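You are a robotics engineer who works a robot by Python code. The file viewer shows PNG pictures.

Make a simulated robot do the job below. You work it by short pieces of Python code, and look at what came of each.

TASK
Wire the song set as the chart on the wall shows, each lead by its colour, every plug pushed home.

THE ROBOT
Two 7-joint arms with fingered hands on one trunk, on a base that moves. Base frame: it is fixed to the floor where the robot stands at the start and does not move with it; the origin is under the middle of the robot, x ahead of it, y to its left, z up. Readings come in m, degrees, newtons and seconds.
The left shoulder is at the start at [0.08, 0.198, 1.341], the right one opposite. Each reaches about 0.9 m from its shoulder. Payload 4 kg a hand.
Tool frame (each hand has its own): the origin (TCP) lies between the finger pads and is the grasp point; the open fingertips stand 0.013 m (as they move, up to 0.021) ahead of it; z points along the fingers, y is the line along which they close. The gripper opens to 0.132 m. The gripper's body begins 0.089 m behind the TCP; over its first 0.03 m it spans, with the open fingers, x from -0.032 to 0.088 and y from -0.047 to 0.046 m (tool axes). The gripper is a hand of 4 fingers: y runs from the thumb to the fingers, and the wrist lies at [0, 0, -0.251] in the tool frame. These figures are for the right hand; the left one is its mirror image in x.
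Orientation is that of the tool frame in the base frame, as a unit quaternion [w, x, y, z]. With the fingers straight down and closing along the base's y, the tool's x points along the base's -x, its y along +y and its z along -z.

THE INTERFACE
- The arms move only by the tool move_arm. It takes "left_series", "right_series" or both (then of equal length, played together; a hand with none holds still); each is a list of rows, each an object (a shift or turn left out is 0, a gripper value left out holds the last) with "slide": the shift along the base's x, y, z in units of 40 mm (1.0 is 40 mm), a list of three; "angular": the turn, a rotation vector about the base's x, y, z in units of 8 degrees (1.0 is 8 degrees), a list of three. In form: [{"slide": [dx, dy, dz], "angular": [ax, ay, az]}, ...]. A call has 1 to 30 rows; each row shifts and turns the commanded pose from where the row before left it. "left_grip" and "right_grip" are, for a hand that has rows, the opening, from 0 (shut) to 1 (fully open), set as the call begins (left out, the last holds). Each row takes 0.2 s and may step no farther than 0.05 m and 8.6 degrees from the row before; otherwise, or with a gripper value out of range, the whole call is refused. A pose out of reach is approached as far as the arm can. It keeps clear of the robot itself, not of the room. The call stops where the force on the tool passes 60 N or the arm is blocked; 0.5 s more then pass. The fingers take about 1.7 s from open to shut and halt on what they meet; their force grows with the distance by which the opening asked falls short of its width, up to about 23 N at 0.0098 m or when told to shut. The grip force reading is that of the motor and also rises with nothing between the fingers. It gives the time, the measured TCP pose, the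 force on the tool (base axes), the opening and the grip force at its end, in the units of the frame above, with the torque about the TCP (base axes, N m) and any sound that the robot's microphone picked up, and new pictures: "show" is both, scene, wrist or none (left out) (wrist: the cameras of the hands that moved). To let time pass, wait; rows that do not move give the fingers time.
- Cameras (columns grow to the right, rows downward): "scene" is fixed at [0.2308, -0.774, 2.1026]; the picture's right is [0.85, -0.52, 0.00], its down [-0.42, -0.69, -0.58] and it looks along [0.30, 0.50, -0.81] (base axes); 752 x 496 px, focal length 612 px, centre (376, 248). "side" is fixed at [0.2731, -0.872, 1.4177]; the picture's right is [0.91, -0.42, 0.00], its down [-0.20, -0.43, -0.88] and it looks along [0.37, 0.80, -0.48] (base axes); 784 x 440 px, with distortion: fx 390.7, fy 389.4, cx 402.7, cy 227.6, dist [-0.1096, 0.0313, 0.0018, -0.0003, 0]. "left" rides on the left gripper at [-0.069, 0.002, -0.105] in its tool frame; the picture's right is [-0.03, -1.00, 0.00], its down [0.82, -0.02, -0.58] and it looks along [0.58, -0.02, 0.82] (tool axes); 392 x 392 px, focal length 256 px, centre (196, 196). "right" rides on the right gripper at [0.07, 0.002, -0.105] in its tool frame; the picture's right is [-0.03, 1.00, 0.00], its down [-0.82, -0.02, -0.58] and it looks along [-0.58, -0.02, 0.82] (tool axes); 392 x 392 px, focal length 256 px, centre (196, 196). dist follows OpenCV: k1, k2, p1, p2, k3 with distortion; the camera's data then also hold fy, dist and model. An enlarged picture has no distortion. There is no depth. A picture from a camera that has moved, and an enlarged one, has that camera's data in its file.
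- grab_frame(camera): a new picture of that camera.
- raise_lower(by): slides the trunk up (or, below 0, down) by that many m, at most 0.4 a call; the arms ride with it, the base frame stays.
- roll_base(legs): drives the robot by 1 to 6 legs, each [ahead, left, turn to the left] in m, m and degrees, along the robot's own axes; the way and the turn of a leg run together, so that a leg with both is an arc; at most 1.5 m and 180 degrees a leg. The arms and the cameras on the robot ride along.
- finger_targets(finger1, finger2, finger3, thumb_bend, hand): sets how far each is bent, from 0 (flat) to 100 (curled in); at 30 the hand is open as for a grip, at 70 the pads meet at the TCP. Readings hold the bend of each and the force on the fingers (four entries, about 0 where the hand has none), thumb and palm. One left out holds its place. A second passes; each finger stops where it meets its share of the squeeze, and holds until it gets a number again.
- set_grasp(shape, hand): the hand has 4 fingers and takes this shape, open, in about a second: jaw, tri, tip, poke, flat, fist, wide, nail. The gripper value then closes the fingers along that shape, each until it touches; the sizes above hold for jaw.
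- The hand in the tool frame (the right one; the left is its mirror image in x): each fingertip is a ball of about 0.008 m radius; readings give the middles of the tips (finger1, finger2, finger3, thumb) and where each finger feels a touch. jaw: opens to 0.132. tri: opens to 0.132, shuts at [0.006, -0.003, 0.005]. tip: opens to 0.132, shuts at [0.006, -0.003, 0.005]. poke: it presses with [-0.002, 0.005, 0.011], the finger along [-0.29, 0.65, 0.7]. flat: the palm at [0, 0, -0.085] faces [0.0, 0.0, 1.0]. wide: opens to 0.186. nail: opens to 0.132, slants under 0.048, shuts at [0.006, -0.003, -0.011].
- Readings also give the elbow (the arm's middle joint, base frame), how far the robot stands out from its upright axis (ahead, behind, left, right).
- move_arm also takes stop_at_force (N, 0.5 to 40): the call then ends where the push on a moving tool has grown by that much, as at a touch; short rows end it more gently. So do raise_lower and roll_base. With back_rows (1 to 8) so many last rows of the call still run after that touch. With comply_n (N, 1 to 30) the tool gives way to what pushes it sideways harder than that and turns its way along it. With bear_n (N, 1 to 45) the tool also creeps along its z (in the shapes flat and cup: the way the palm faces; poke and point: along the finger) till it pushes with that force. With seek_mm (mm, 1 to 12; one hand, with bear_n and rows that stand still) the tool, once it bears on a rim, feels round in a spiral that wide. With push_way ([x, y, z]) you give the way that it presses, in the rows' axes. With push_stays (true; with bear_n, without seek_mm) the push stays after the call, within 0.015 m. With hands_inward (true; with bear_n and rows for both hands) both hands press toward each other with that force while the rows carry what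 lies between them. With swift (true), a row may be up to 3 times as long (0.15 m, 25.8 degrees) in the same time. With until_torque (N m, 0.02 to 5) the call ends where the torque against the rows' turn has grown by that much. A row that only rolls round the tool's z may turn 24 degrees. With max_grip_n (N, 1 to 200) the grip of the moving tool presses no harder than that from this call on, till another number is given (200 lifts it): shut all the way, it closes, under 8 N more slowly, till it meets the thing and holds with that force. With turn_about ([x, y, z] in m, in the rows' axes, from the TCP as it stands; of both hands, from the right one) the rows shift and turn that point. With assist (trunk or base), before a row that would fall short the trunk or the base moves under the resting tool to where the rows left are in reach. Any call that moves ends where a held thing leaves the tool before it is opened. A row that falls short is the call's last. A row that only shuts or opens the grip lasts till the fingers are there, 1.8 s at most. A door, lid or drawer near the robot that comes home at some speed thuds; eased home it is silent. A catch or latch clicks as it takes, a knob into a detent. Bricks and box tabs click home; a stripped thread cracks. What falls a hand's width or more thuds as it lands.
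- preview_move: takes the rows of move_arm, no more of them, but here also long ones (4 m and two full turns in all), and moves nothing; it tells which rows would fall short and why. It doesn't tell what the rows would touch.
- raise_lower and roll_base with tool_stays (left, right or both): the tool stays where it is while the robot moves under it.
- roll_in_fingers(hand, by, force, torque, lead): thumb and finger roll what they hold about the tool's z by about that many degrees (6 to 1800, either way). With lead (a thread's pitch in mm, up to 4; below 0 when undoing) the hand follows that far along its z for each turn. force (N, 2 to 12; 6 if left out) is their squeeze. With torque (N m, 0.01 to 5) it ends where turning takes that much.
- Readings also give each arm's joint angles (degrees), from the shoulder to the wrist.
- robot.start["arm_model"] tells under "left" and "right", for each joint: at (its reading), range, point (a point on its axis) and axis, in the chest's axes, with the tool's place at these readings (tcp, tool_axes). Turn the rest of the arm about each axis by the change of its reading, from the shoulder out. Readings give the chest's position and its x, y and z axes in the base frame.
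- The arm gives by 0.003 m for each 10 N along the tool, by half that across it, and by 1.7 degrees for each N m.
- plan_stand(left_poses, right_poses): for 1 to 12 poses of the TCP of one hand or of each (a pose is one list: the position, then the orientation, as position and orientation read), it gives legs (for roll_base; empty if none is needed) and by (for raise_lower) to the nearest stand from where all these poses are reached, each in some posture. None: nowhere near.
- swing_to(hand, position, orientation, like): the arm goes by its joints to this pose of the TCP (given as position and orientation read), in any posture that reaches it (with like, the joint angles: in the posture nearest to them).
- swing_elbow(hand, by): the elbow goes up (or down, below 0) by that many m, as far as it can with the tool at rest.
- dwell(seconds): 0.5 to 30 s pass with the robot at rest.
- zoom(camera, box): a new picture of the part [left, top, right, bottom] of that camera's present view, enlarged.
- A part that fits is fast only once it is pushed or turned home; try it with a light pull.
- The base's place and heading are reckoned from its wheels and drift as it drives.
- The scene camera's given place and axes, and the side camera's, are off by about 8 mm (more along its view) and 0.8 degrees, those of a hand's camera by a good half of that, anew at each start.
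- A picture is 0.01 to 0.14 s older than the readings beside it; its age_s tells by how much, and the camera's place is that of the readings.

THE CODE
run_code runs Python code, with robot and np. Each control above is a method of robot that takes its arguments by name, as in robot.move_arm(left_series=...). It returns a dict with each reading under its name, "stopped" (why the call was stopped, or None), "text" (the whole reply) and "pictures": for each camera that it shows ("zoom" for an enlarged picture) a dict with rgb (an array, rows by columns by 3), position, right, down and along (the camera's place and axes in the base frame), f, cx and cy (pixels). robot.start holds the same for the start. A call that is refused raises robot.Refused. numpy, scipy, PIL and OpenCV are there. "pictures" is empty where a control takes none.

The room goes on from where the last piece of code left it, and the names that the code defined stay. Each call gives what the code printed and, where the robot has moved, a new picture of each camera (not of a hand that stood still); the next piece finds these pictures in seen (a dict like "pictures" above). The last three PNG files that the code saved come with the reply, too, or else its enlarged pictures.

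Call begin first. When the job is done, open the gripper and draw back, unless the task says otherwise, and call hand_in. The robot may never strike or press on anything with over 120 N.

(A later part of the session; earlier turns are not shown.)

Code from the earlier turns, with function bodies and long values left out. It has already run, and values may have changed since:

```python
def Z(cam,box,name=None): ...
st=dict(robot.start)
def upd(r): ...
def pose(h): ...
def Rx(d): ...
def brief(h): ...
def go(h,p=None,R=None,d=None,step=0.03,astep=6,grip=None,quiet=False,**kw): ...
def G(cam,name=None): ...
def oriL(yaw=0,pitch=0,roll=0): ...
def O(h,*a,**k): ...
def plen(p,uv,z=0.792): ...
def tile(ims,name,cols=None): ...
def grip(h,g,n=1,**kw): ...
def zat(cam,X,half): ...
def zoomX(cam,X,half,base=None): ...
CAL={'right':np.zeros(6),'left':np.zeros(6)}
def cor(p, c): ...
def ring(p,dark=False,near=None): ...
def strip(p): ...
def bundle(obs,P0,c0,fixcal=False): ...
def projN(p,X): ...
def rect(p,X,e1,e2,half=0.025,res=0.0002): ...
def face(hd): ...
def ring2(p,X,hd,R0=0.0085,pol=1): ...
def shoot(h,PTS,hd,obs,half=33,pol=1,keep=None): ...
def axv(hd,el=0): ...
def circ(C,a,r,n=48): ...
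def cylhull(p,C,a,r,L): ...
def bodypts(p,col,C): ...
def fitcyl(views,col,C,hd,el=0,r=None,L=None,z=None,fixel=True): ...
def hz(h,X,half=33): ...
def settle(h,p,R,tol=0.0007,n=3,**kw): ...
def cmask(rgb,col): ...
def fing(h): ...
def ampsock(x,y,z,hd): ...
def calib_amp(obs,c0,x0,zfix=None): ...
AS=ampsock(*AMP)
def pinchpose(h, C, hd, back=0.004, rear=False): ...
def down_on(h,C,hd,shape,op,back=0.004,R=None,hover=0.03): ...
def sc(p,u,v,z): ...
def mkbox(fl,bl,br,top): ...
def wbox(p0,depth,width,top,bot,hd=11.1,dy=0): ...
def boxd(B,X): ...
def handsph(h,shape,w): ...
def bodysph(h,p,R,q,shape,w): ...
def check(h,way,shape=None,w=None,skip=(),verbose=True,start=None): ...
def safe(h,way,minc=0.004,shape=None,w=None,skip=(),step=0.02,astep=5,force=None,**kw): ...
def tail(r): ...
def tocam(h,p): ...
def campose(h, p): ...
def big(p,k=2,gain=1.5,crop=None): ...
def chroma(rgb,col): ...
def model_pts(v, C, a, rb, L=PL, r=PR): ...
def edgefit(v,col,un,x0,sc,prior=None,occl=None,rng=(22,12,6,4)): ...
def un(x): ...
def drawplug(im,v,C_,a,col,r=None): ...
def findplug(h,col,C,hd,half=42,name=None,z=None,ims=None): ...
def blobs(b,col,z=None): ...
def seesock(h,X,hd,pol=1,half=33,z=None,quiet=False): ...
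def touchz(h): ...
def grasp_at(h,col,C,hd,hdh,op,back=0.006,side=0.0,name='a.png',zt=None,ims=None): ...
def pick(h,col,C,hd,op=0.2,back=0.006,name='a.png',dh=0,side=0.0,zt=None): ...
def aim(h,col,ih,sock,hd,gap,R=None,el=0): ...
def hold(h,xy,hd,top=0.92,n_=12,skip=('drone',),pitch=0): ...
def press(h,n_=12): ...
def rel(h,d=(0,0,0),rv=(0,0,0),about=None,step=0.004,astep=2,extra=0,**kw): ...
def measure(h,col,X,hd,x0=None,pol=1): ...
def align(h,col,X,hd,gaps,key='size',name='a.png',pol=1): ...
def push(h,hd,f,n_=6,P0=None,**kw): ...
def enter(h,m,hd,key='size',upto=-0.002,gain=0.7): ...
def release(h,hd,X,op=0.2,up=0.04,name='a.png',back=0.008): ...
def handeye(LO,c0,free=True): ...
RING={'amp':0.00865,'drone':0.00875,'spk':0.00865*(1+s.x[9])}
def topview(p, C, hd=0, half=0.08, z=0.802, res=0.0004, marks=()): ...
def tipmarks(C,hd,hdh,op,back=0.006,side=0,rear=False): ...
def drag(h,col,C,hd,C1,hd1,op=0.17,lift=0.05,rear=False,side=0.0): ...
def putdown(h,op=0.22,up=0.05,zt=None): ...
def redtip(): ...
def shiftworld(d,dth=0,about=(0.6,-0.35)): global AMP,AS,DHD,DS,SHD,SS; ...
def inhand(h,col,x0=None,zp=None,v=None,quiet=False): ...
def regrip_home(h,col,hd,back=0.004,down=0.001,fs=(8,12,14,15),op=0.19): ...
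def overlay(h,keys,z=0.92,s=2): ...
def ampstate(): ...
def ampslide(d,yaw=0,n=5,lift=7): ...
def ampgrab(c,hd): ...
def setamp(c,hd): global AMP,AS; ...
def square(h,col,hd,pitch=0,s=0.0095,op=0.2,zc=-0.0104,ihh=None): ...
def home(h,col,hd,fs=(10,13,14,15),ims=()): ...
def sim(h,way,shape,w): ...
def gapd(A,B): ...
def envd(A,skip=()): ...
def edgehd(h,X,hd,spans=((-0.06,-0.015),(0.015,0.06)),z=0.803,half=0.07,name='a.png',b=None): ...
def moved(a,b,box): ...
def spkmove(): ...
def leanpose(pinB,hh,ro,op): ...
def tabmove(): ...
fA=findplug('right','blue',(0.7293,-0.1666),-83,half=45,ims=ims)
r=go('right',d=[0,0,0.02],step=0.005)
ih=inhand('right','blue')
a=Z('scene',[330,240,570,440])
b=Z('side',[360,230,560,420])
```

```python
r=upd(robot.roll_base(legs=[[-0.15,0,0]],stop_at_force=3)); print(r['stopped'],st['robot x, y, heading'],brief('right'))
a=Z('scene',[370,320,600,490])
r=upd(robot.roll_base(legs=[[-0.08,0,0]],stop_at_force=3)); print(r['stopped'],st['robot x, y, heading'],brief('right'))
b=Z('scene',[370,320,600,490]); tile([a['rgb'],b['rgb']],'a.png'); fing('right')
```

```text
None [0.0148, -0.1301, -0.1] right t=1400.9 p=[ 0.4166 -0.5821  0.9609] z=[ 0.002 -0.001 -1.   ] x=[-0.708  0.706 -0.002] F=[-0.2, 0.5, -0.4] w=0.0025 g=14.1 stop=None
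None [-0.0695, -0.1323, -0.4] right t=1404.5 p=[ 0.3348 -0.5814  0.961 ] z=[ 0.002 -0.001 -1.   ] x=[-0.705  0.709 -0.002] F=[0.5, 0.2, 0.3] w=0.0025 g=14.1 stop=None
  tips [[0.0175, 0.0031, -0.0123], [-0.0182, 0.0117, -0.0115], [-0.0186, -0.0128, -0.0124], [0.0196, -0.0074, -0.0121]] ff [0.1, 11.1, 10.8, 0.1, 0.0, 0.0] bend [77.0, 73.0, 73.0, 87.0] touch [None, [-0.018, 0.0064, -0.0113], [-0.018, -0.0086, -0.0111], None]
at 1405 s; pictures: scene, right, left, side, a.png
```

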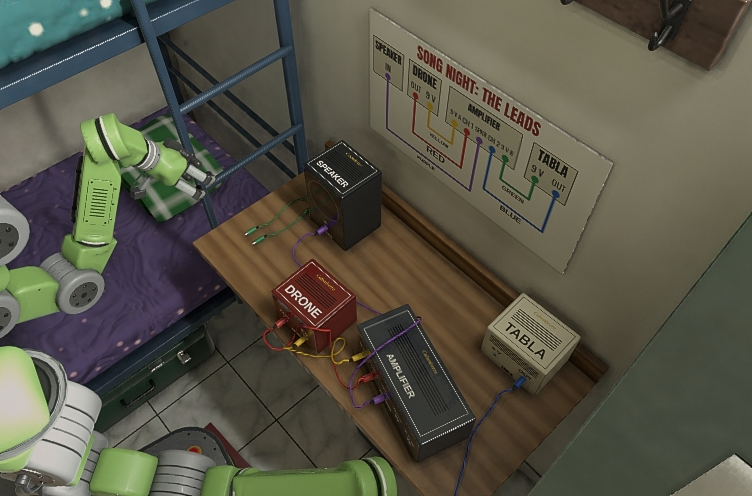

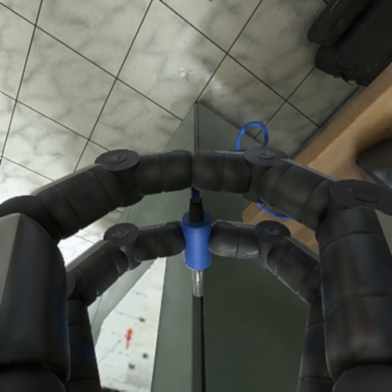

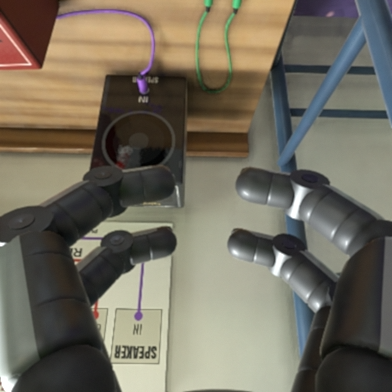

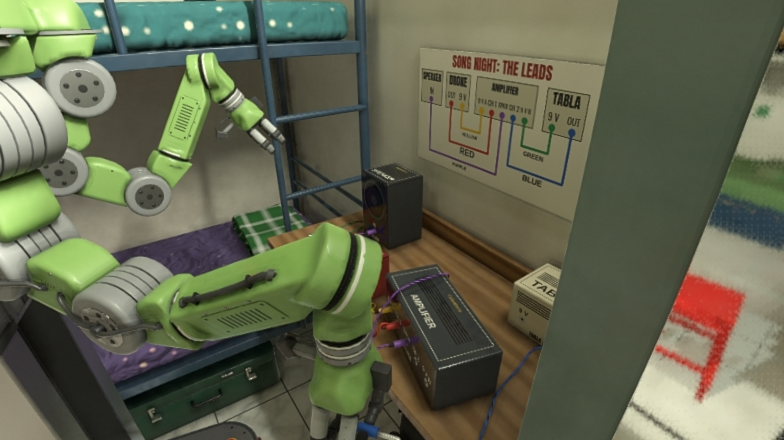

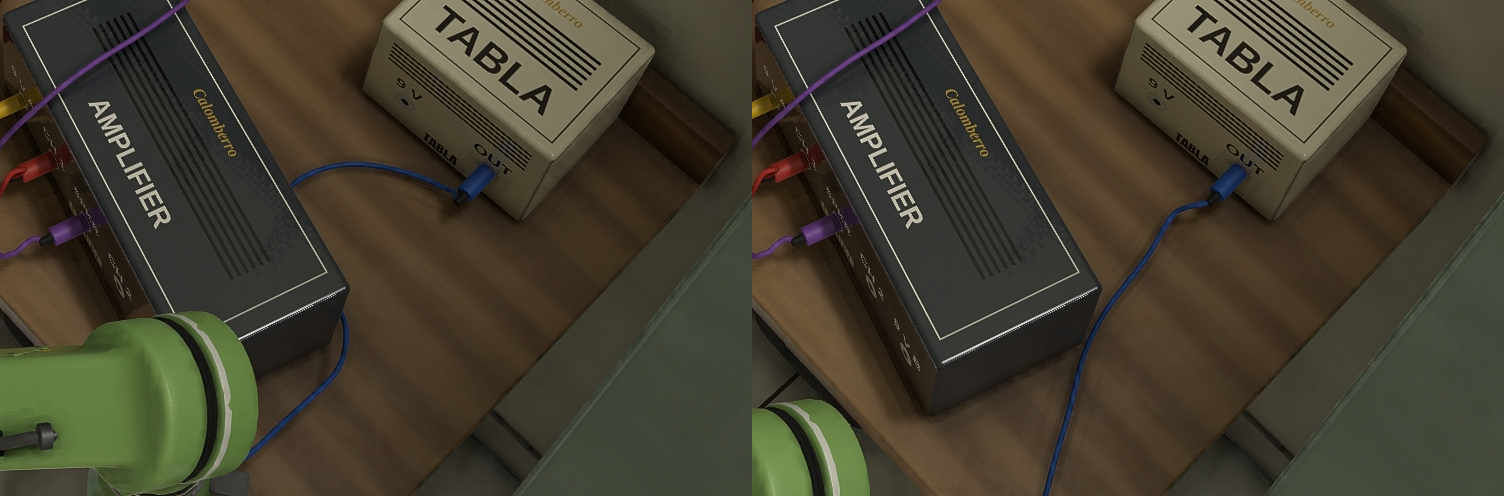

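```python
R0=RING['amp']; hd=-6.7
ih=inhand('right','blue'); pt,Rt=aim('right','blue',ih,AS['CH2'],hd,0.04,R=O('right',hd))
assert safe('right',[((0.38,-0.47,0.95),O('right',-20)),(pt+[0,0,0.07],Rt),(pt+[0,0,0.005],Rt)],step=0.015,force=4)
sa=seesock('right',AS['9VB'],hd); sb=seesock('right',AS['CH2'],hd); d=sb['z']-sa['z']; print(np.linalg.norm(d),np.degrees(np.arctan2(d[1],d[0]))-90)
m=measure('right','blue',sb['z'],hd); print(m['S'])
tile([m['ih']['im'],m['ss']['pic']['rgb'],G('right')],'a.png')
```

```text
in hand y,s,z mm [ -0.5   4.  -10.6] touch z -10.6 yaw/pitch [-0.5 -0.5] rb 3.9 dr 0.05 med 0.022 [21, 9, 17]
clear {} ik 0.0 [ 10. -10.  48.  63. 135. 127.  41.]
right t=1417.1 p=[ 0.4104 -0.4008  0.8349] z=[-0.006  0.    -1.   ] x=[-0.994  0.11   0.006] F=[0.1, -0.5, 0.5] w=0.0024 g=13.6 stop=None err 0.7 mm 0.2 deg
ring score 0.91 rms 0.02 on face [ 0.5096 -0.4718  0.84  ] on z [ 0.5087 -0.4714  0.8405] by size [ 0.5039 -0.4691  0.8432]
ring score 0.88 rms 0.017 on face [ 0.5162 -0.4164  0.8399] on z [ 0.5151 -0.4162  0.8405] by size [ 0.5116 -0.4157  0.8424]
0.05553214739059306 -6.6215441933266135
in hand y,s,z mm [ -0.6   4.5 -10.1] touch z -10.2 yaw/pitch [-0.9 -1.5] rb 3.8 dr -0.16 med 0.043 [21, 10, 17]
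ok True gap,left,up mm: size [36.9 -0.5 -2.4] z [40.4 -0.5 -4.3] | yaw err 0.3 elev 1.0 sock [ 0.5116 -0.4157  0.8424]
{'size': array([ 0.5116, -0.4157,  0.8424]), 'z': array([ 0.5151, -0.4162,  0.8405]), 'face': array([ 0.5151, -0.4162,  0.8405])}
at 1417 s; pictures: scene, right, side, a.png
```

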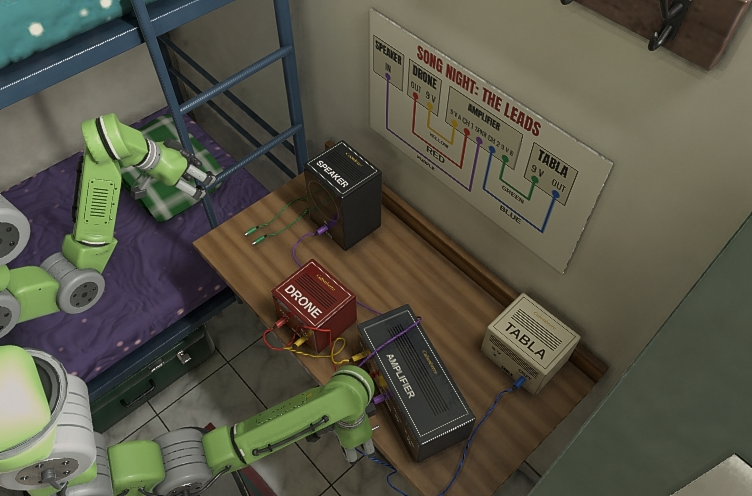

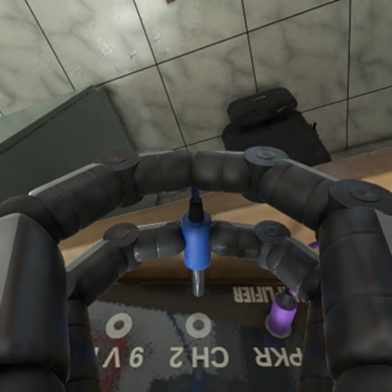

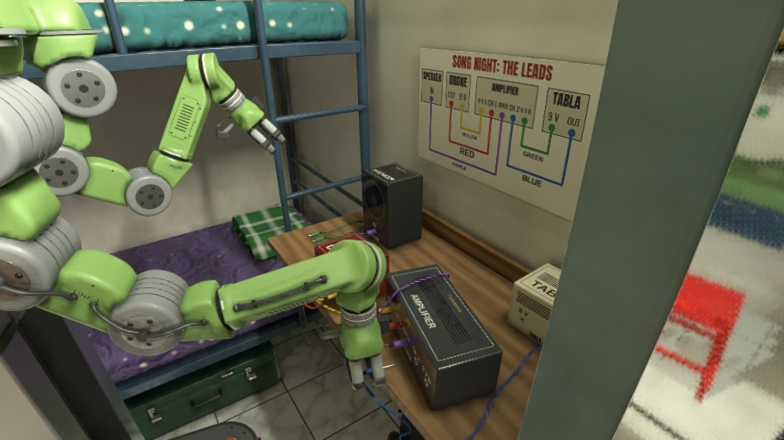

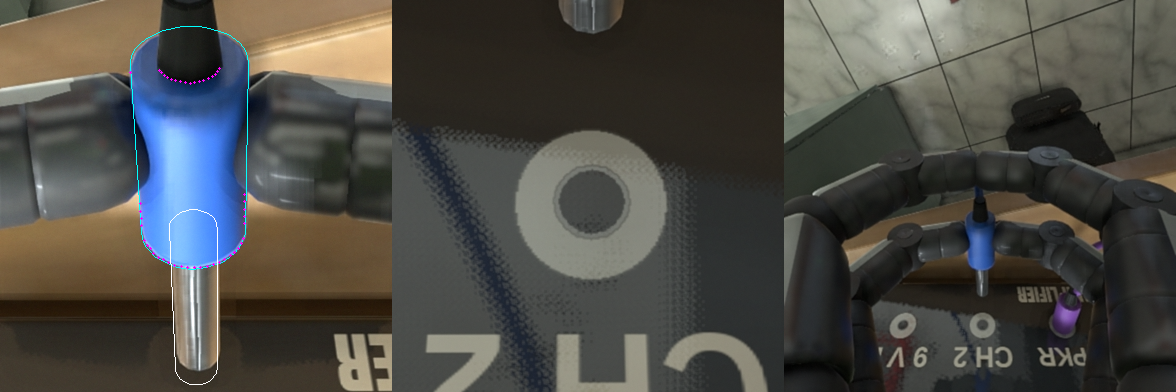

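```python
m=align('right','blue',sb['z'],hd,[0.018,0.011],key='z',name='b.png')
assert m and m['ss']['ok'] and abs(m['e']['z'][1])<0.002 and abs(m['e']['z'][2])<0.002
P0=enter('right',m,hd,key='z',upto=-0.006)
i0=inhand('right','blue')
if (pose('right')[0]-P0)@axv(hd)>0.004:
    for f in (4,6,7,7):
        sn=push('right',hd,f,6,P0)
        if (pose('right')[0]-P0)@axv(hd)>0.0185: break
i=inhand('right','blue'); tile([i0['im'],i['im'],G('right')],'a.png'); fing('right')
```

```text
in hand y,s,z mm [ -0.6   4.5 -10.1] touch z -10.2 yaw/pitch [-0.9 -1.5] rb 3.8 dr -0.16 med 0.046 [21, 10, 17]
ok True gap,left,up mm: size [36.9 -0.5 -2.4] z [40.3 -0.5 -4.3] | yaw err 0.3 elev 1.0 sock [ 0.5116 -0.4157  0.8424]
in hand y,s,z mm [-0.6  4.8 -9.8] touch z -10.0 yaw/pitch [-1.  -1.7] rb 3.9 dr -0.12 med 0.045 [21, 10, 17]
ok True gap,left,up mm: size [14.5  0.2  1.5] z [16.7  0.2  0.1] | yaw err -0.1 elev 0.1 sock [ 0.5126 -0.4142  0.8419]
in hand y,s,z mm [-0.6  4.7 -9.9] touch z -10.1 yaw/pitch [-1.  -1.6] rb 3.8 dr -0.11 med 0.049 [21, 10, 17]
ok True gap,left,up mm: size [9.4 0.  2.2] z [11.6 -0.   0.8] | yaw err -0.2 elev 0.0 sock [ 0.5144 -0.4153  0.8419]
entered mm [ 5.4 -0.7  1.4] [-0.2, 0.0, -0.2] None
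  | stops so far: 2
in hand y,s,z mm [ -0.6   4.2 -10.2] touch z -10.5 yaw/pitch [-1.  -0.9] rb 4.2 dr -0.05 med 0.047 [21, 11, 17]
push 4 travel mm [13.   0.4  0.7] F mean [-0.5 -0.1 -0.6] now -1.8 None   | stops so far: 2
push 6 travel mm [13.1  0.5  0.6] F mean [-4.1  0.6 -0.5] now -4.5 None   | stops so far: 2
push 7 travel mm [14.5  0.6  0.5] F mean [-5.3  0.4 -0.6] now -5.3 None   | stops so far: 2
push 7 travel mm [16.9  1.6  0.3] F mean [-5.5  0.3 -1. ] now -5.3 None   | stops so far: 2
in hand y,s,z mm [ -0.5   3.8 -10. ] touch z -10.1 yaw/pitch [-1.4 -0.8] rb 3.9 dr 0.05 med 0.043 [21, 9, 17]
  tips [[0.0175, 0.0031, -0.0123], [-0.0182, 0.0117, -0.0115], [-0.0186, -0.0128, -0.0124], [0.0196, -0.0074, -0.0121]] ff [0.0, 11.4, 10.6, 0.0, 0.0, 0.0] bend [77.0, 73.0, 73.0, 87.0] touch [None, [-0.0179, 0.0058, -0.0106], [-0.0181, -0.0083, -0.0107], None]
at 1429 s; pictures: scene, right, side, b.png, a.png
```

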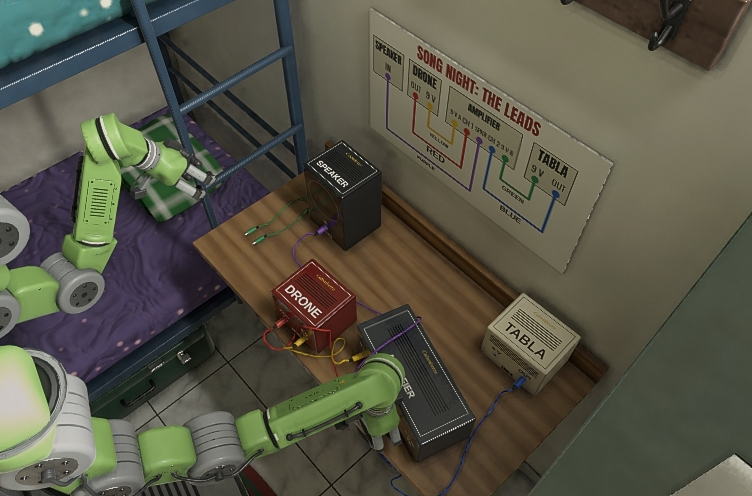

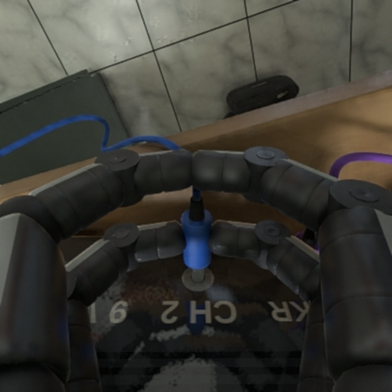

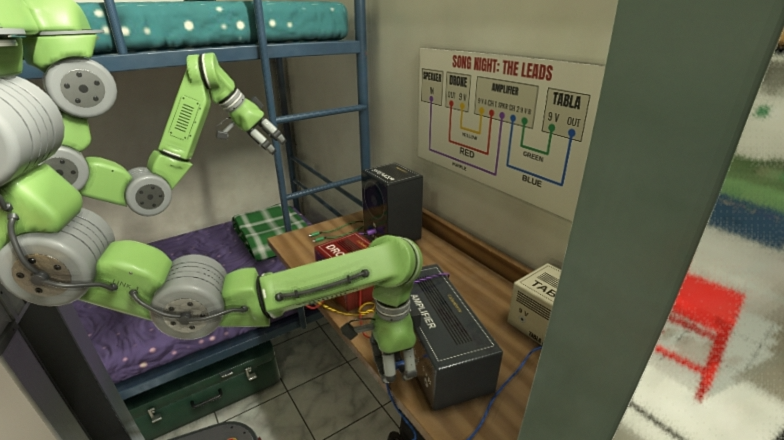

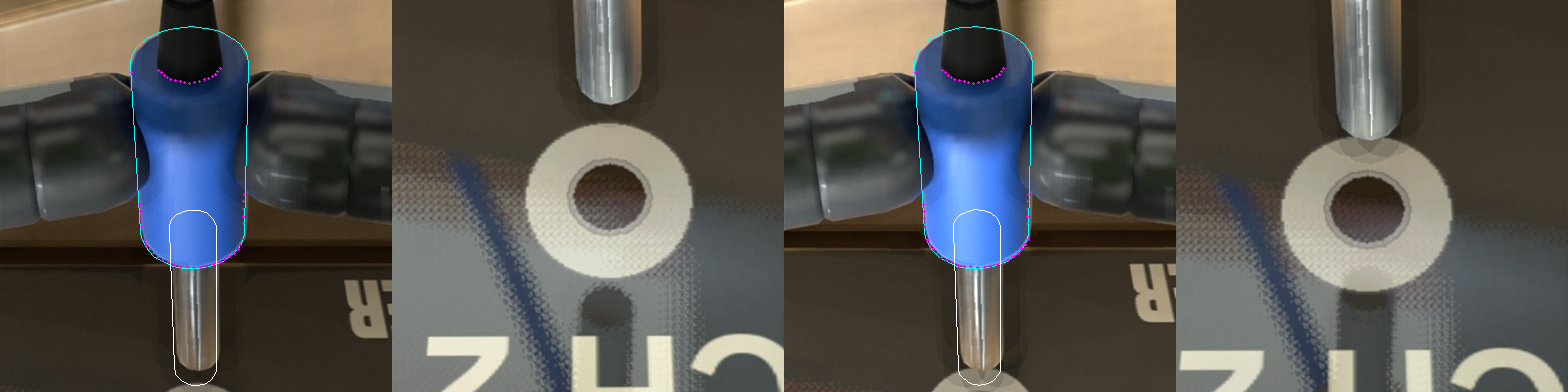

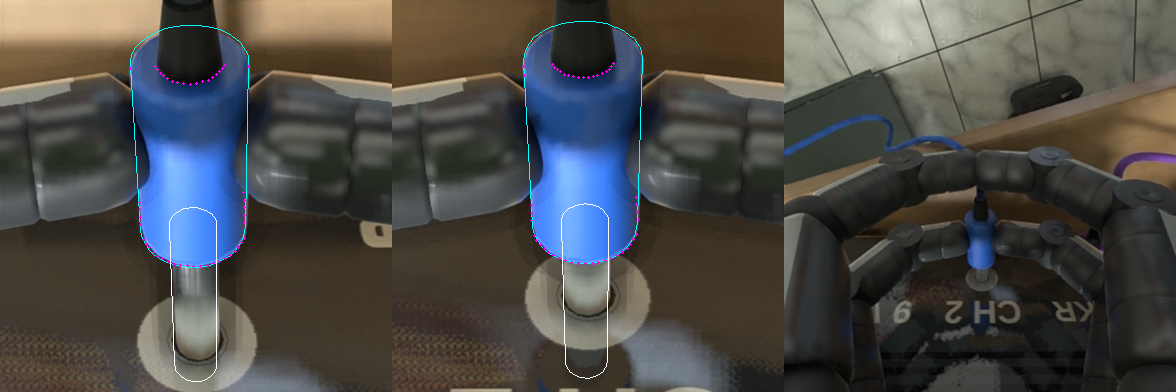

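```python
sn=push('right',hd,9,6,P0)
i=inhand('right','blue')
t,R1=square('right','blue',hd,ihh=i,s=0.0125,op=0.19)
i0=inhand('right','blue'); s_=(-i0['C'][0]-0.018); print(s_)
assert 0.004<s_<0.0135 and abs(i0['C'][1])<0.0025
rel('right',axv(hd)*np.clip(s_-0.009,-0.003,0.003)+axv(hd+90)*(i0['C'][1]+0.0002),step=0.002,extra=1)
sn=home('right','blue',hd,fs=(11,14,14,15,15),ims=[i0['im']])
```

```text
push 9 travel mm [20.5 -1.1  1.5] F mean [-5.6  0.5 -0.8] now -5.2 None   | stops so far: 2
in hand y,s,z mm [ -0.4   3.2 -10.2] touch z -10.3 yaw/pitch [-1.5 -0.8] rb 3.9 dr 0.01 med 0.029 [21, 10, 17]
push 1 travel mm [0. 0. 0.] F mean [-2.2  0.8 -2.2] now -0.3 None   | stops so far: 2
right t=1434.8 p=[ 0.4613 -0.4098  0.8324] z=[-0.008 -0.006 -1.   ] x=[-0.993  0.116  0.008] F=[-0.1, 0.1, 0.6] w=0.0245 g=0.1 stop=None
in hand y,s,z mm [ 2.  11.5 -9.6] touch z -10.1 yaw/pitch [-0.8 -0. ] rb 3.8 dr -0.09 med 0.065 [21, 40, 17]
0.011482620534905875
  tips [[0.0172, 0.004, -0.0118], [-0.0176, 0.0119, -0.0122], [-0.0174, -0.0114, -0.0118], [0.019, -0.0071, -0.0119]] ff [0.0, 14.6, 14.6, 0.1, 0.0, 0.0] bend [77.0, 73.0, 73.0, 87.0] touch [None, [-0.0194, 0.0072, -0.0095], [-0.0177, -0.006, -0.0091], None]
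right t=1438.5 p=[ 0.4608 -0.4086  0.8302] z=[-0.01  -0.005 -1.   ] x=[-0.993  0.116  0.01 ] F=[0.2, 0.1, 0.3] w=0.0025 g=19.9 stop=None
push 11 travel mm [4.3 0.2 0.2] F mean [-7.9  0.1  0. ] now -10.4 None   | stops so far: 2
push 14 travel mm [11.2  0.7  0.5] F mean [-9.6 -0.   0.4] now -9.6 None   | stops so far: 2
push 14 travel mm [15.2  1.1  1.1] F mean [-9.7  0.3  0.5] now -12.9 None   | heard: snap | stops so far: 2
in hand y,s,z mm [ 0.4  9.1 -9.4] touch z -9.4 yaw/pitch [-1.1 -0.2] rb 4.0 dr -0.07 med 0.029 [21, 14, 13]
  tips [[0.0172, 0.004, -0.0118], [-0.0176, 0.0119, -0.0122], [-0.0175, -0.0116, -0.0129], [0.019, -0.0071, -0.0119]] ff [0.1, 16.2, 15.9, 0.0, 0.1, 0.1] bend [77.0, 73.0, 73.0, 87.0] touch [None, [-0.0184, 0.0073, -0.0102], [-0.0197, -0.0061, -0.0098], None]
at 1444 s; pictures: scene, right, side, a.png
```

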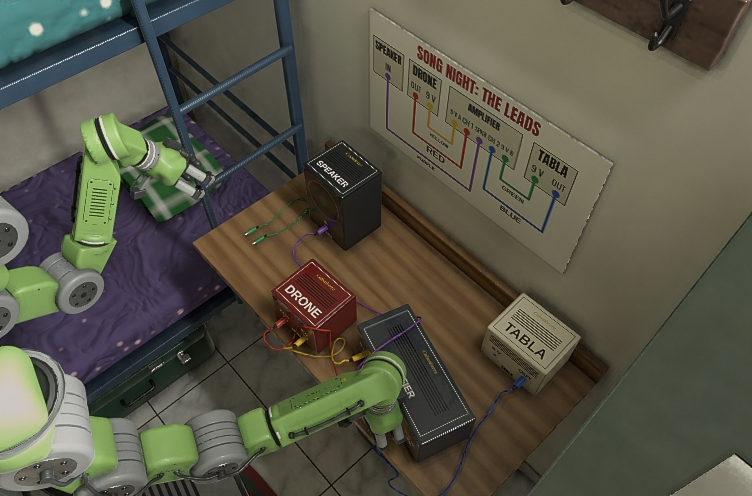

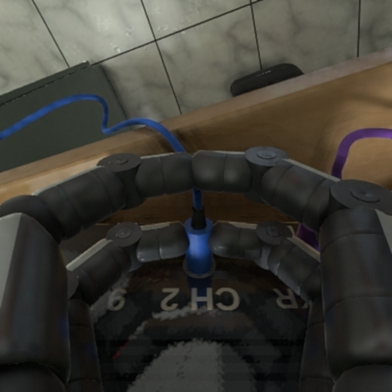

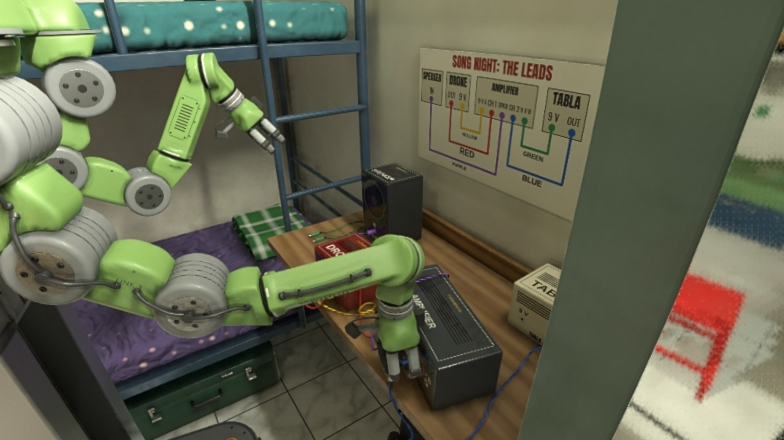

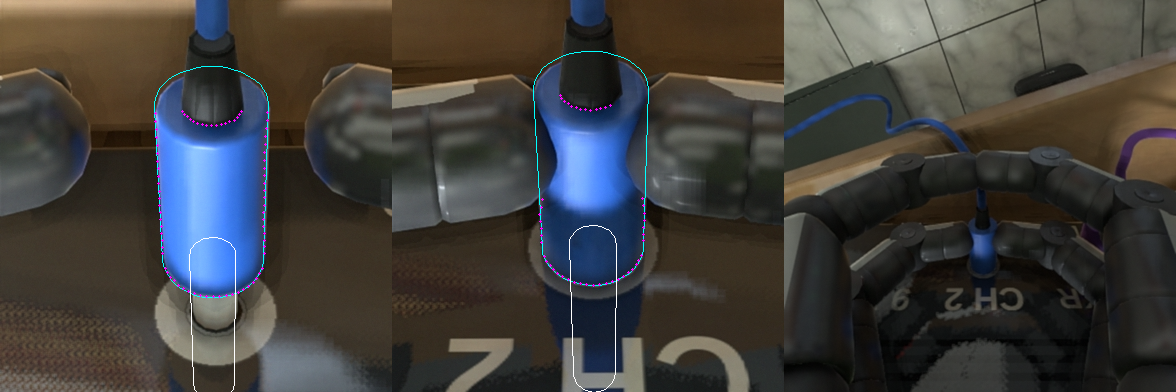

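```python
z=release('right',hd,AS['CH2'],op=0.18,up=0.035)
rel('right',[-0.005,-0.02,0.09],step=0.015,stop_at_force=3); print(brief('right'))
assert safe('right',[((0.46,-0.42,1.03),O('right',0,10)),((0.45,-0.38,1.12),O('right',0,30))])
upd(robot.set_grasp(shape='jaw',hand='left')); grip('left',0.6)
assert safe('left',[((0.43,0.18,1.02),oriL(10,15)),((0.44,0.19,0.90),oriL(10))])
b=cor(G('left'),CAL['left']); bl=blobs(b,'green')
tile([z['rgb'],topview(b,(0.50,0.17),0,half=0.12,res=0.0004)],'a.png')
```

```text
push 1 travel mm [0. 0. 0.] F mean [-4.8 -0.1  0. ] now -1.8 None   | stops so far: 2
pull [1.63, 0.51, -1.09] moved mm -0.3   | stops so far: 2
right t=1450.1 p=[ 0.4663 -0.4094  0.8678] z=[-0.002 -0.008 -1.   ] x=[-0.993  0.12   0.002] F=[0.4, 0.8, 0.0] w=0.0238 g=0.1 stop=None
right t=1454.2 p=[ 0.4615 -0.4289  0.9579] z=[-0.002 -0.008 -1.   ] x=[-0.993  0.12   0.002] F=[0.2, 0.6, 0.1] w=0.0238 g=0.1 stop=None
clear {} ik 0.0 [  8. -20.  76.  86. 124. 148.  24.]
right t=1457.1 p=[ 0.4508 -0.3826  1.1177] z=[ 0.502 -0.009 -0.865] x=[-0.865 -0.005 -0.502] F=[0.4, 0.3, 0.4] w=0.0238 g=0.1 stop=None err 3.6 mm 0.6 deg
clear {} ik 0.0 [ 17.  -3.  53.  58. 127. 139.  30.]
left t=1463.7 p=[0.4416 0.1887 0.8976] z=[ 0.001  0.006 -1.   ] x=[0.985 0.175 0.003] F=[-0.1, -0.5, 0.3] w=0.0788 g=0.1 stop=None err 3.2 mm 0.4 deg
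green [0.488  0.1961 0.8057] -171 385
green [0.4833 0.2348 0.8057] -171 364
at 1464 s; pictures: scene, right, left, side, a.png
```

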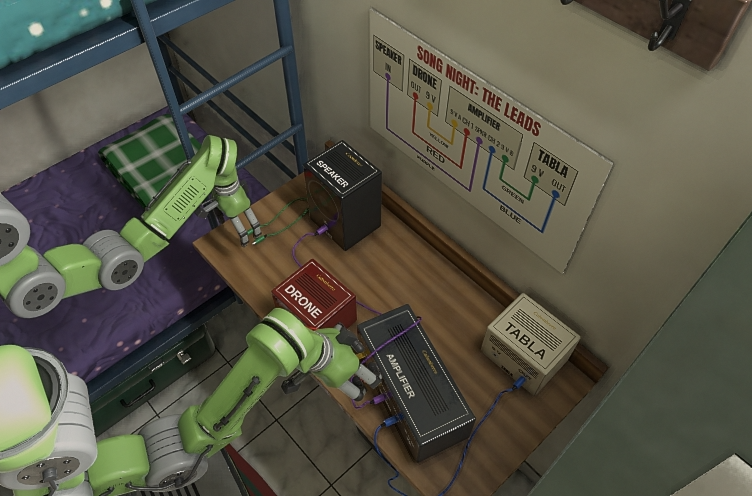

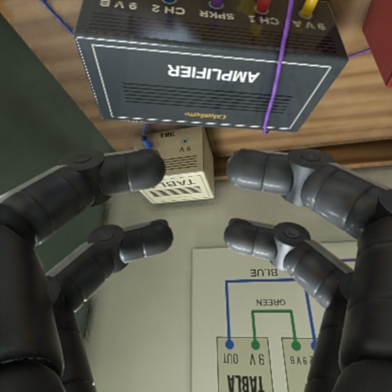

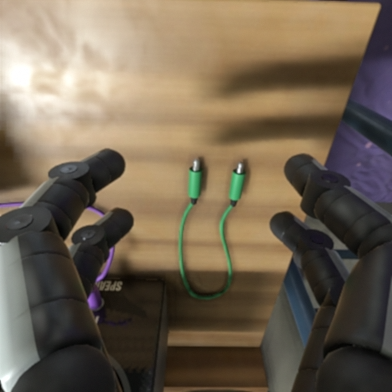

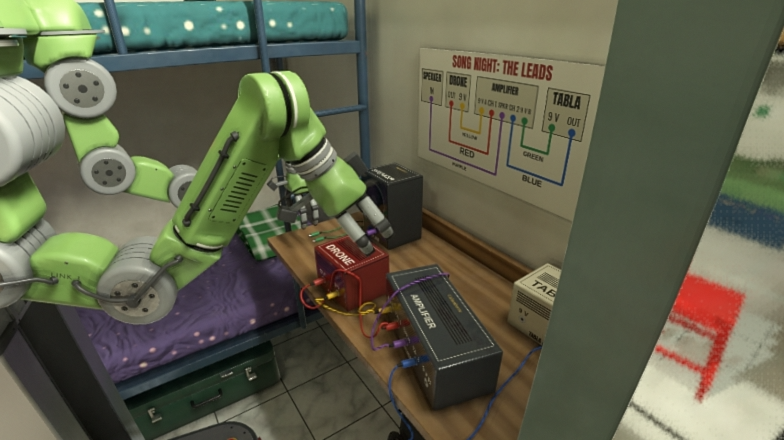

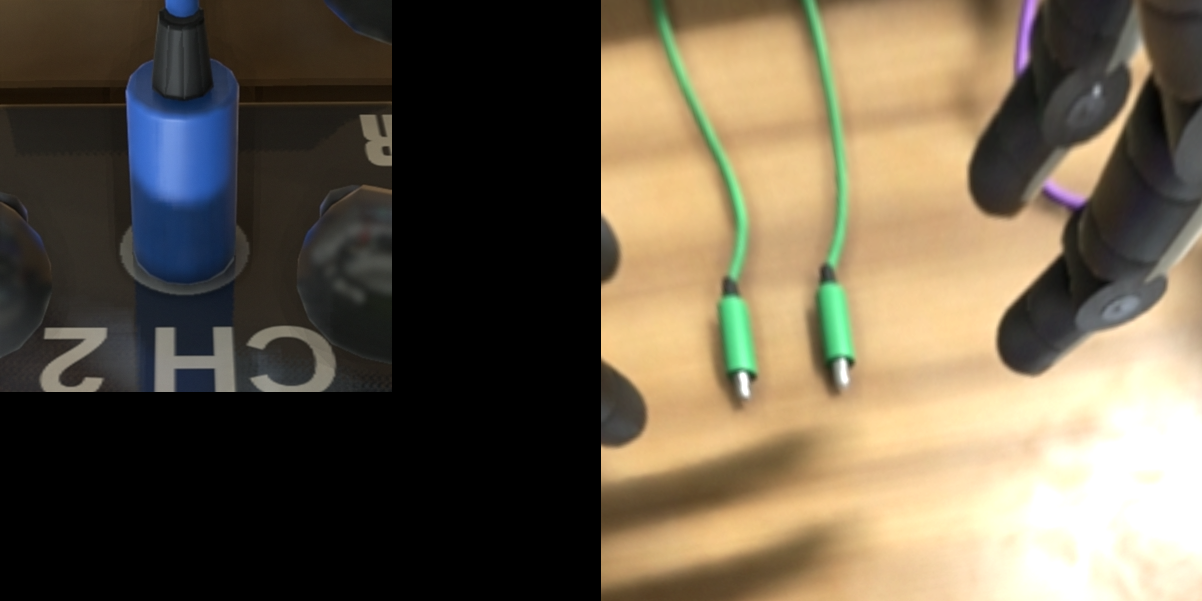

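```python
grip('left',0.3)
go('left',[0.46,0.192,0.86],oriL(9),quiet=True)
ims=[]; g1=findplug('left','green',(0.488,0.1961),9,half=42,ims=ims)
ok=drag('left','green',g1['C'],g1['hd'],(0.455,0.115),64,op=0.16,lift=0.06,rear=False)
grip('left',0.6); go('left',[0.44,0.11,0.91],oriL(30))
b=cor(G('left'),CAL['left']); bl=blobs(b,'green')
tile(ims+[topview(b,(0.49,0.15),0,half=0.12,res=0.0004)],'a.png')
```

```text
green C [0.4872 0.1958 0.8057] hd 7.9 rms 0.09
clear {} ik 0.0 [  5.   2.  35.  74. 123. 144.  93.]
left t=1470.8 p=[0.4668 0.1922 0.816 ] z=[ 0.    -0.006 -1.   ] x=[ 0.991  0.136 -0.   ] F=[0.1, 0.0, 0.3] w=0.0203 g=0.0 stop=None
  tips [[-0.0179, 0.0182, 0.0055], [0.018, 0.0171, 0.0053], [0.0174, -0.0178, 0.0049], [-0.018, -0.0195, 0.0049]] ff [0.0, 0.0, 0.0, 0.0, 0.1, 0.1] bend [64.0, 64.0, 64.0, 64.0] touch [None, [0.0178, 0.0072, -0.0089], [0.0182, -0.005, -0.0079], None]
left t=1473.2 p=[0.4671 0.1921 0.8159] z=[ 0.004 -0.006 -1.   ] x=[0.991 0.136 0.004] F=[0.3, -0.1, 3.1] w=0.0 g=7.4 stop=None
  tips [[-0.0173, 0.0065, 0.0043], [0.0182, 0.0111, 0.0061], [0.0175, -0.0102, 0.0056], [-0.0177, -0.0046, 0.0048]] ff [0.0, 8.0, 8.2, 0.1, 0.1, 0.1] bend [71.0, 68.0, 68.0, 70.0] touch [None, [0.0189, 0.0062, 0.0085], [0.0178, -0.0065, 0.007], None]
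left t=1477.2 p=[0.4461 0.0976 0.8176] z=[-0.007 -0.004 -1.   ] x=[ 0.438  0.899 -0.007] F=[0.4, -0.7, 2.2] w=0.0 g=4.9 stop=None err 0.9 mm 0.5 deg
  tips [[-0.0173, 0.0065, 0.0043], [0.0177, 0.0097, 0.0065], [0.0183, -0.0117, 0.0057], [-0.0172, -0.0047, 0.0053]] ff [0.1, 5.6, 5.7, 0.0, 0.0, 0.0] bend [71.0, 68.0, 68.0, 70.0] touch [None, [0.0188, 0.005, 0.0089], [0.0179, -0.0064, 0.0089], None]
left t=1479.6 p=[0.4452 0.098  0.8765] z=[-0.004 -0.005 -1.   ] x=[ 0.438  0.899 -0.006] F=[0.4, -0.7, -0.7] w=0.0253 g=0.2 stop=None err 0.5 mm 0.2 deg
left t=1482.4 p=[0.4408 0.1099 0.9099] z=[ 0.  0. -1.] x=[0.867 0.499 0.   ] F=[-0.2, 0.9, 0.2] w=0.0778 g=0.0 stop=None err 0.8 mm 0.1 deg
green [0.3418 0.1451 0.8057] -162 503
green [0.4572 0.1203 0.8057] 52 454
green [0.4655 0.2383 0.8057] -168 164
at 1482 s; pictures: scene, left, side, a.png
```

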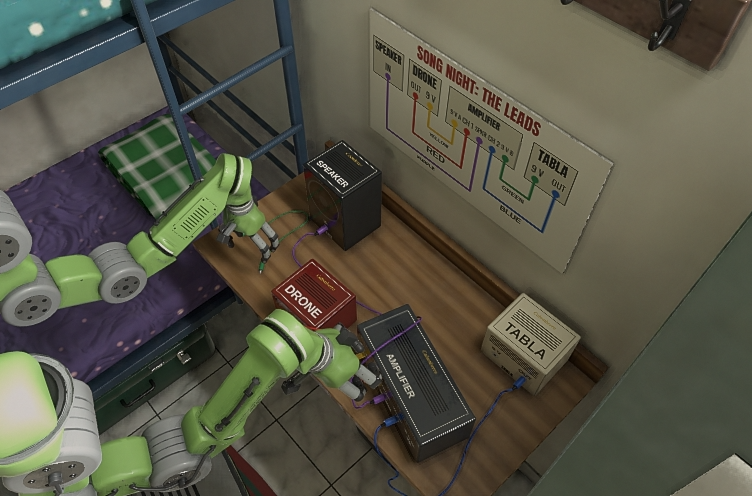

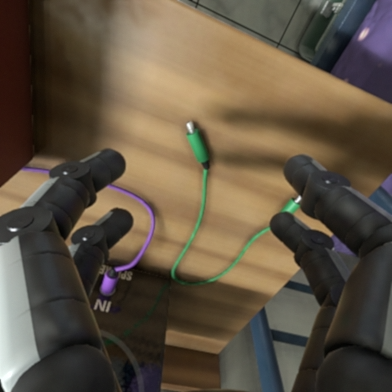

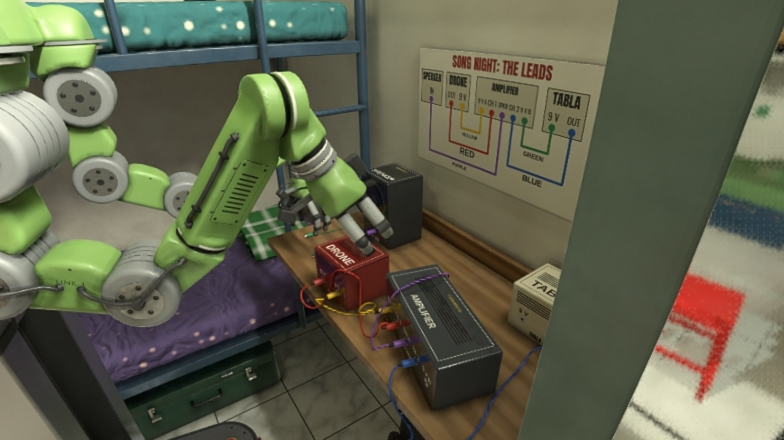

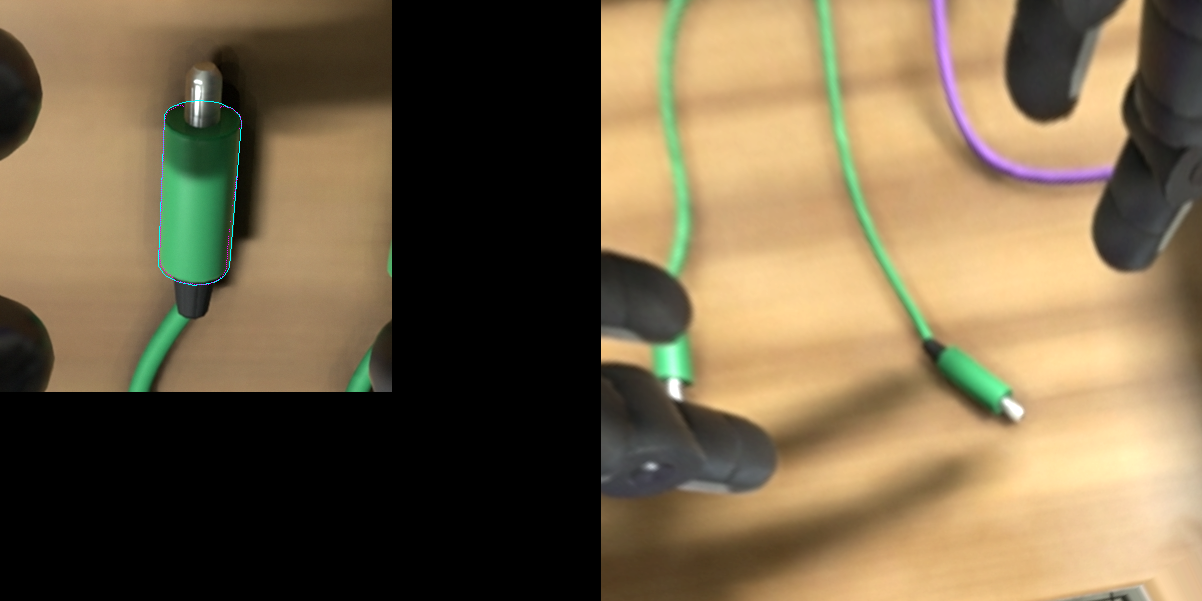

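```python
assert safe('left',[((0.46,0.13,0.95),oriL(-20)),((0.47,0.14,0.95),oriL(-75)),((0.475,0.143,0.92),oriL(-128))],astep=8)
upd(robot.set_grasp(shape='nail',hand='left')); grip('left',0.5)
go('left',[0.475,0.143,0.855],oriL(-128),stop_at_force=4)
ims=[]; g1=findplug('left','green',(0.4572,0.1203),-128,half=45,ims=ims)
b=cor(G('left'),CAL['left']); f1=g1
tile(ims+[topview(b,f1['C'],f1['hd'],half=0.07,res=0.0003,marks=tipmarks(f1['C'],f1['hd'],f1['hd']+dh,op,back=bk,side=sd)) for dh,op,bk,sd in[(0,0.22,0.005,0)]],'a.png')
```

```text
clear {} ik 0.0 [ 10.  -3.  76.  29. 134. 129. -94.]
left t=1487.8 p=[0.4738 0.1422 0.9193] z=[ 0.001  0.003 -1.   ] x=[-0.616 -0.787 -0.003] F=[0.4, 0.4, -0.5] w=0.0778 g=0.1 stop=None err 1.6 mm 0.2 deg
left t=1493.8 p=[0.4764 0.1451 0.8526] z=[-0.001  0.002 -1.   ] x=[-0.613 -0.79  -0.001] F=[-1.0, -0.3, 0.2] w=0.0656 g=0.1 stop=None err 3.5 mm 0.2 deg
green C [0.453  0.1137 0.8057] hd -127.7 rms 0.11
at 1494 s; pictures: scene, left, side, a.png
```

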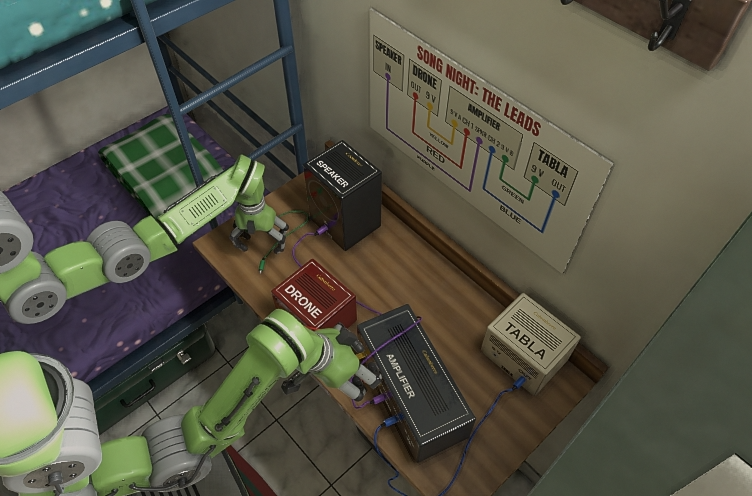

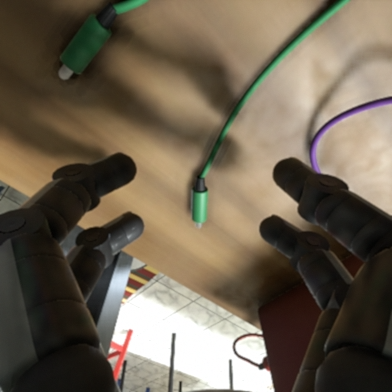

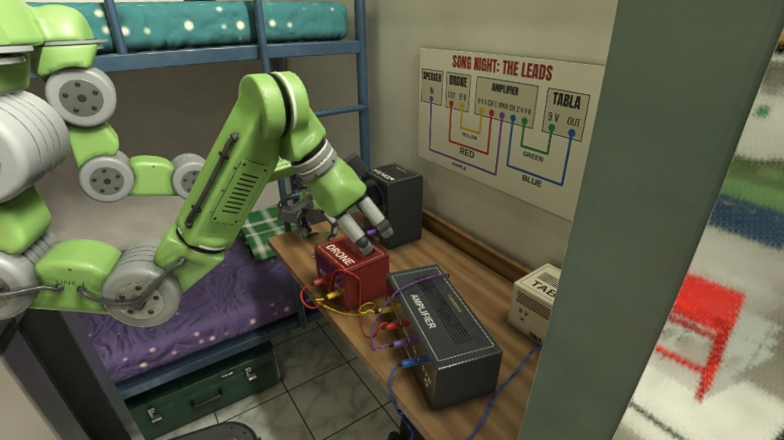

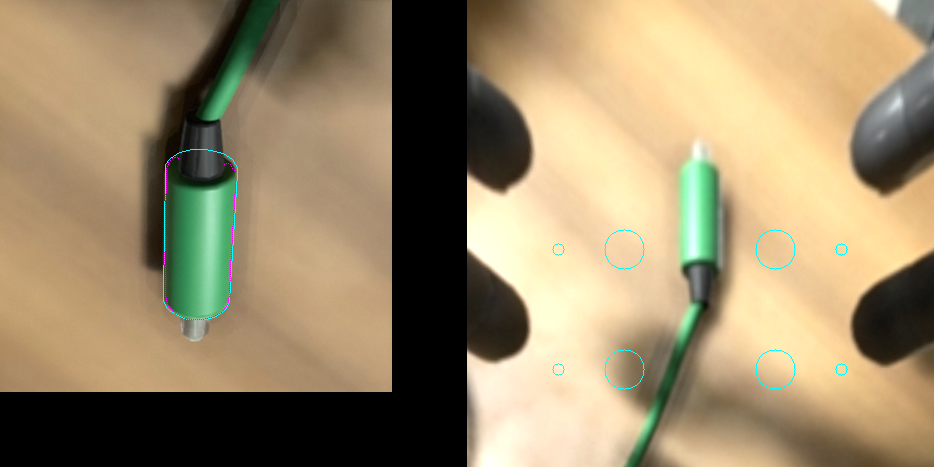

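```python
ih=pick('left','green',g1['C'],g1['hd'],op=0.21,back=0.0075,dh=0)
```

```text
clear {} ik 0.0 [  9.  -1.  58.  32. 146. 108. -81.]
green C [0.4552 0.1134 0.8057] hd -128.1 rms 0.117
left t=1500.1 p=[0.4716 0.1325 0.7983] z=[-0.    -0.004 -1.   ] x=[-0.614 -0.789  0.004] F=[-0.5, -1.4, 2.9] w=0.0262 g=0.1 stop=None
  tips [[-0.0175, 0.0218, -0.0105], [0.0181, 0.0203, -0.0103], [0.018, -0.0216, -0.0118], [-0.0179, -0.0227, -0.0113]] ff [1.3, 0.8, 0.9, 0.0, 0.9, 0.0] bend [67.0, 67.0, 67.0, 51.0] touch [[-0.019, 0.0177, -0.0034], [0.0184, 0.0179, -0.0037], [0.0185, -0.0163, -0.0029], [-0.0205, -0.0193, -0.0031]]
  tips [[-0.0177, 0.0063, -0.0118], [0.0179, 0.0132, -0.0116], [0.0179, -0.0108, -0.0108], [-0.0184, -0.0079, -0.0114]] ff [1.1, 4.1, 4.3, 0.1, 1.7, 0.0] bend [75.0, 73.0, 73.0, 61.0] touch [[-0.0186, 0.0059, -0.003], [0.0182, 0.0072, -0.0098], [0.018, -0.0057, -0.0112], [-0.0188, -0.0072, -0.0029]]
in hand y,s,z mm [-0.4  8.  -9.9] touch z -9.9 yaw/pitch [-4.5  0.3] rb 3.9 dr -0.27 med 0.039 [21, 17, 11]
left t=1507.6 p=[0.4714 0.133  0.8154] z=[ 0.002 -0.004 -1.   ] x=[-0.613 -0.79   0.002] F=[-0.1, -0.1, -0.2] w=0.0013 g=13.7 stop=None
  tips [[-0.0188, 0.0057, -0.0113], [0.0173, 0.0121, -0.0121], [0.0179, -0.01, -0.012], [-0.0179, -0.0085, -0.0099]] ff [0.0, 10.8, 10.7, 0.0, 0.1, 0.0] bend [76.0, 73.0, 74.0, 61.0] touch [None, [0.0184, 0.0069, -0.0106], [0.0195, -0.0053, -0.0093], None]
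in hand y,s,z mm [-0.3  8.5 -9.3] touch z -9.4 yaw/pitch [-3.5  2.1] rb 3.7 dr -0.25 med 0.034 [21, 12, 10]
at 1508 s; pictures: scene, left, side, a.png
```

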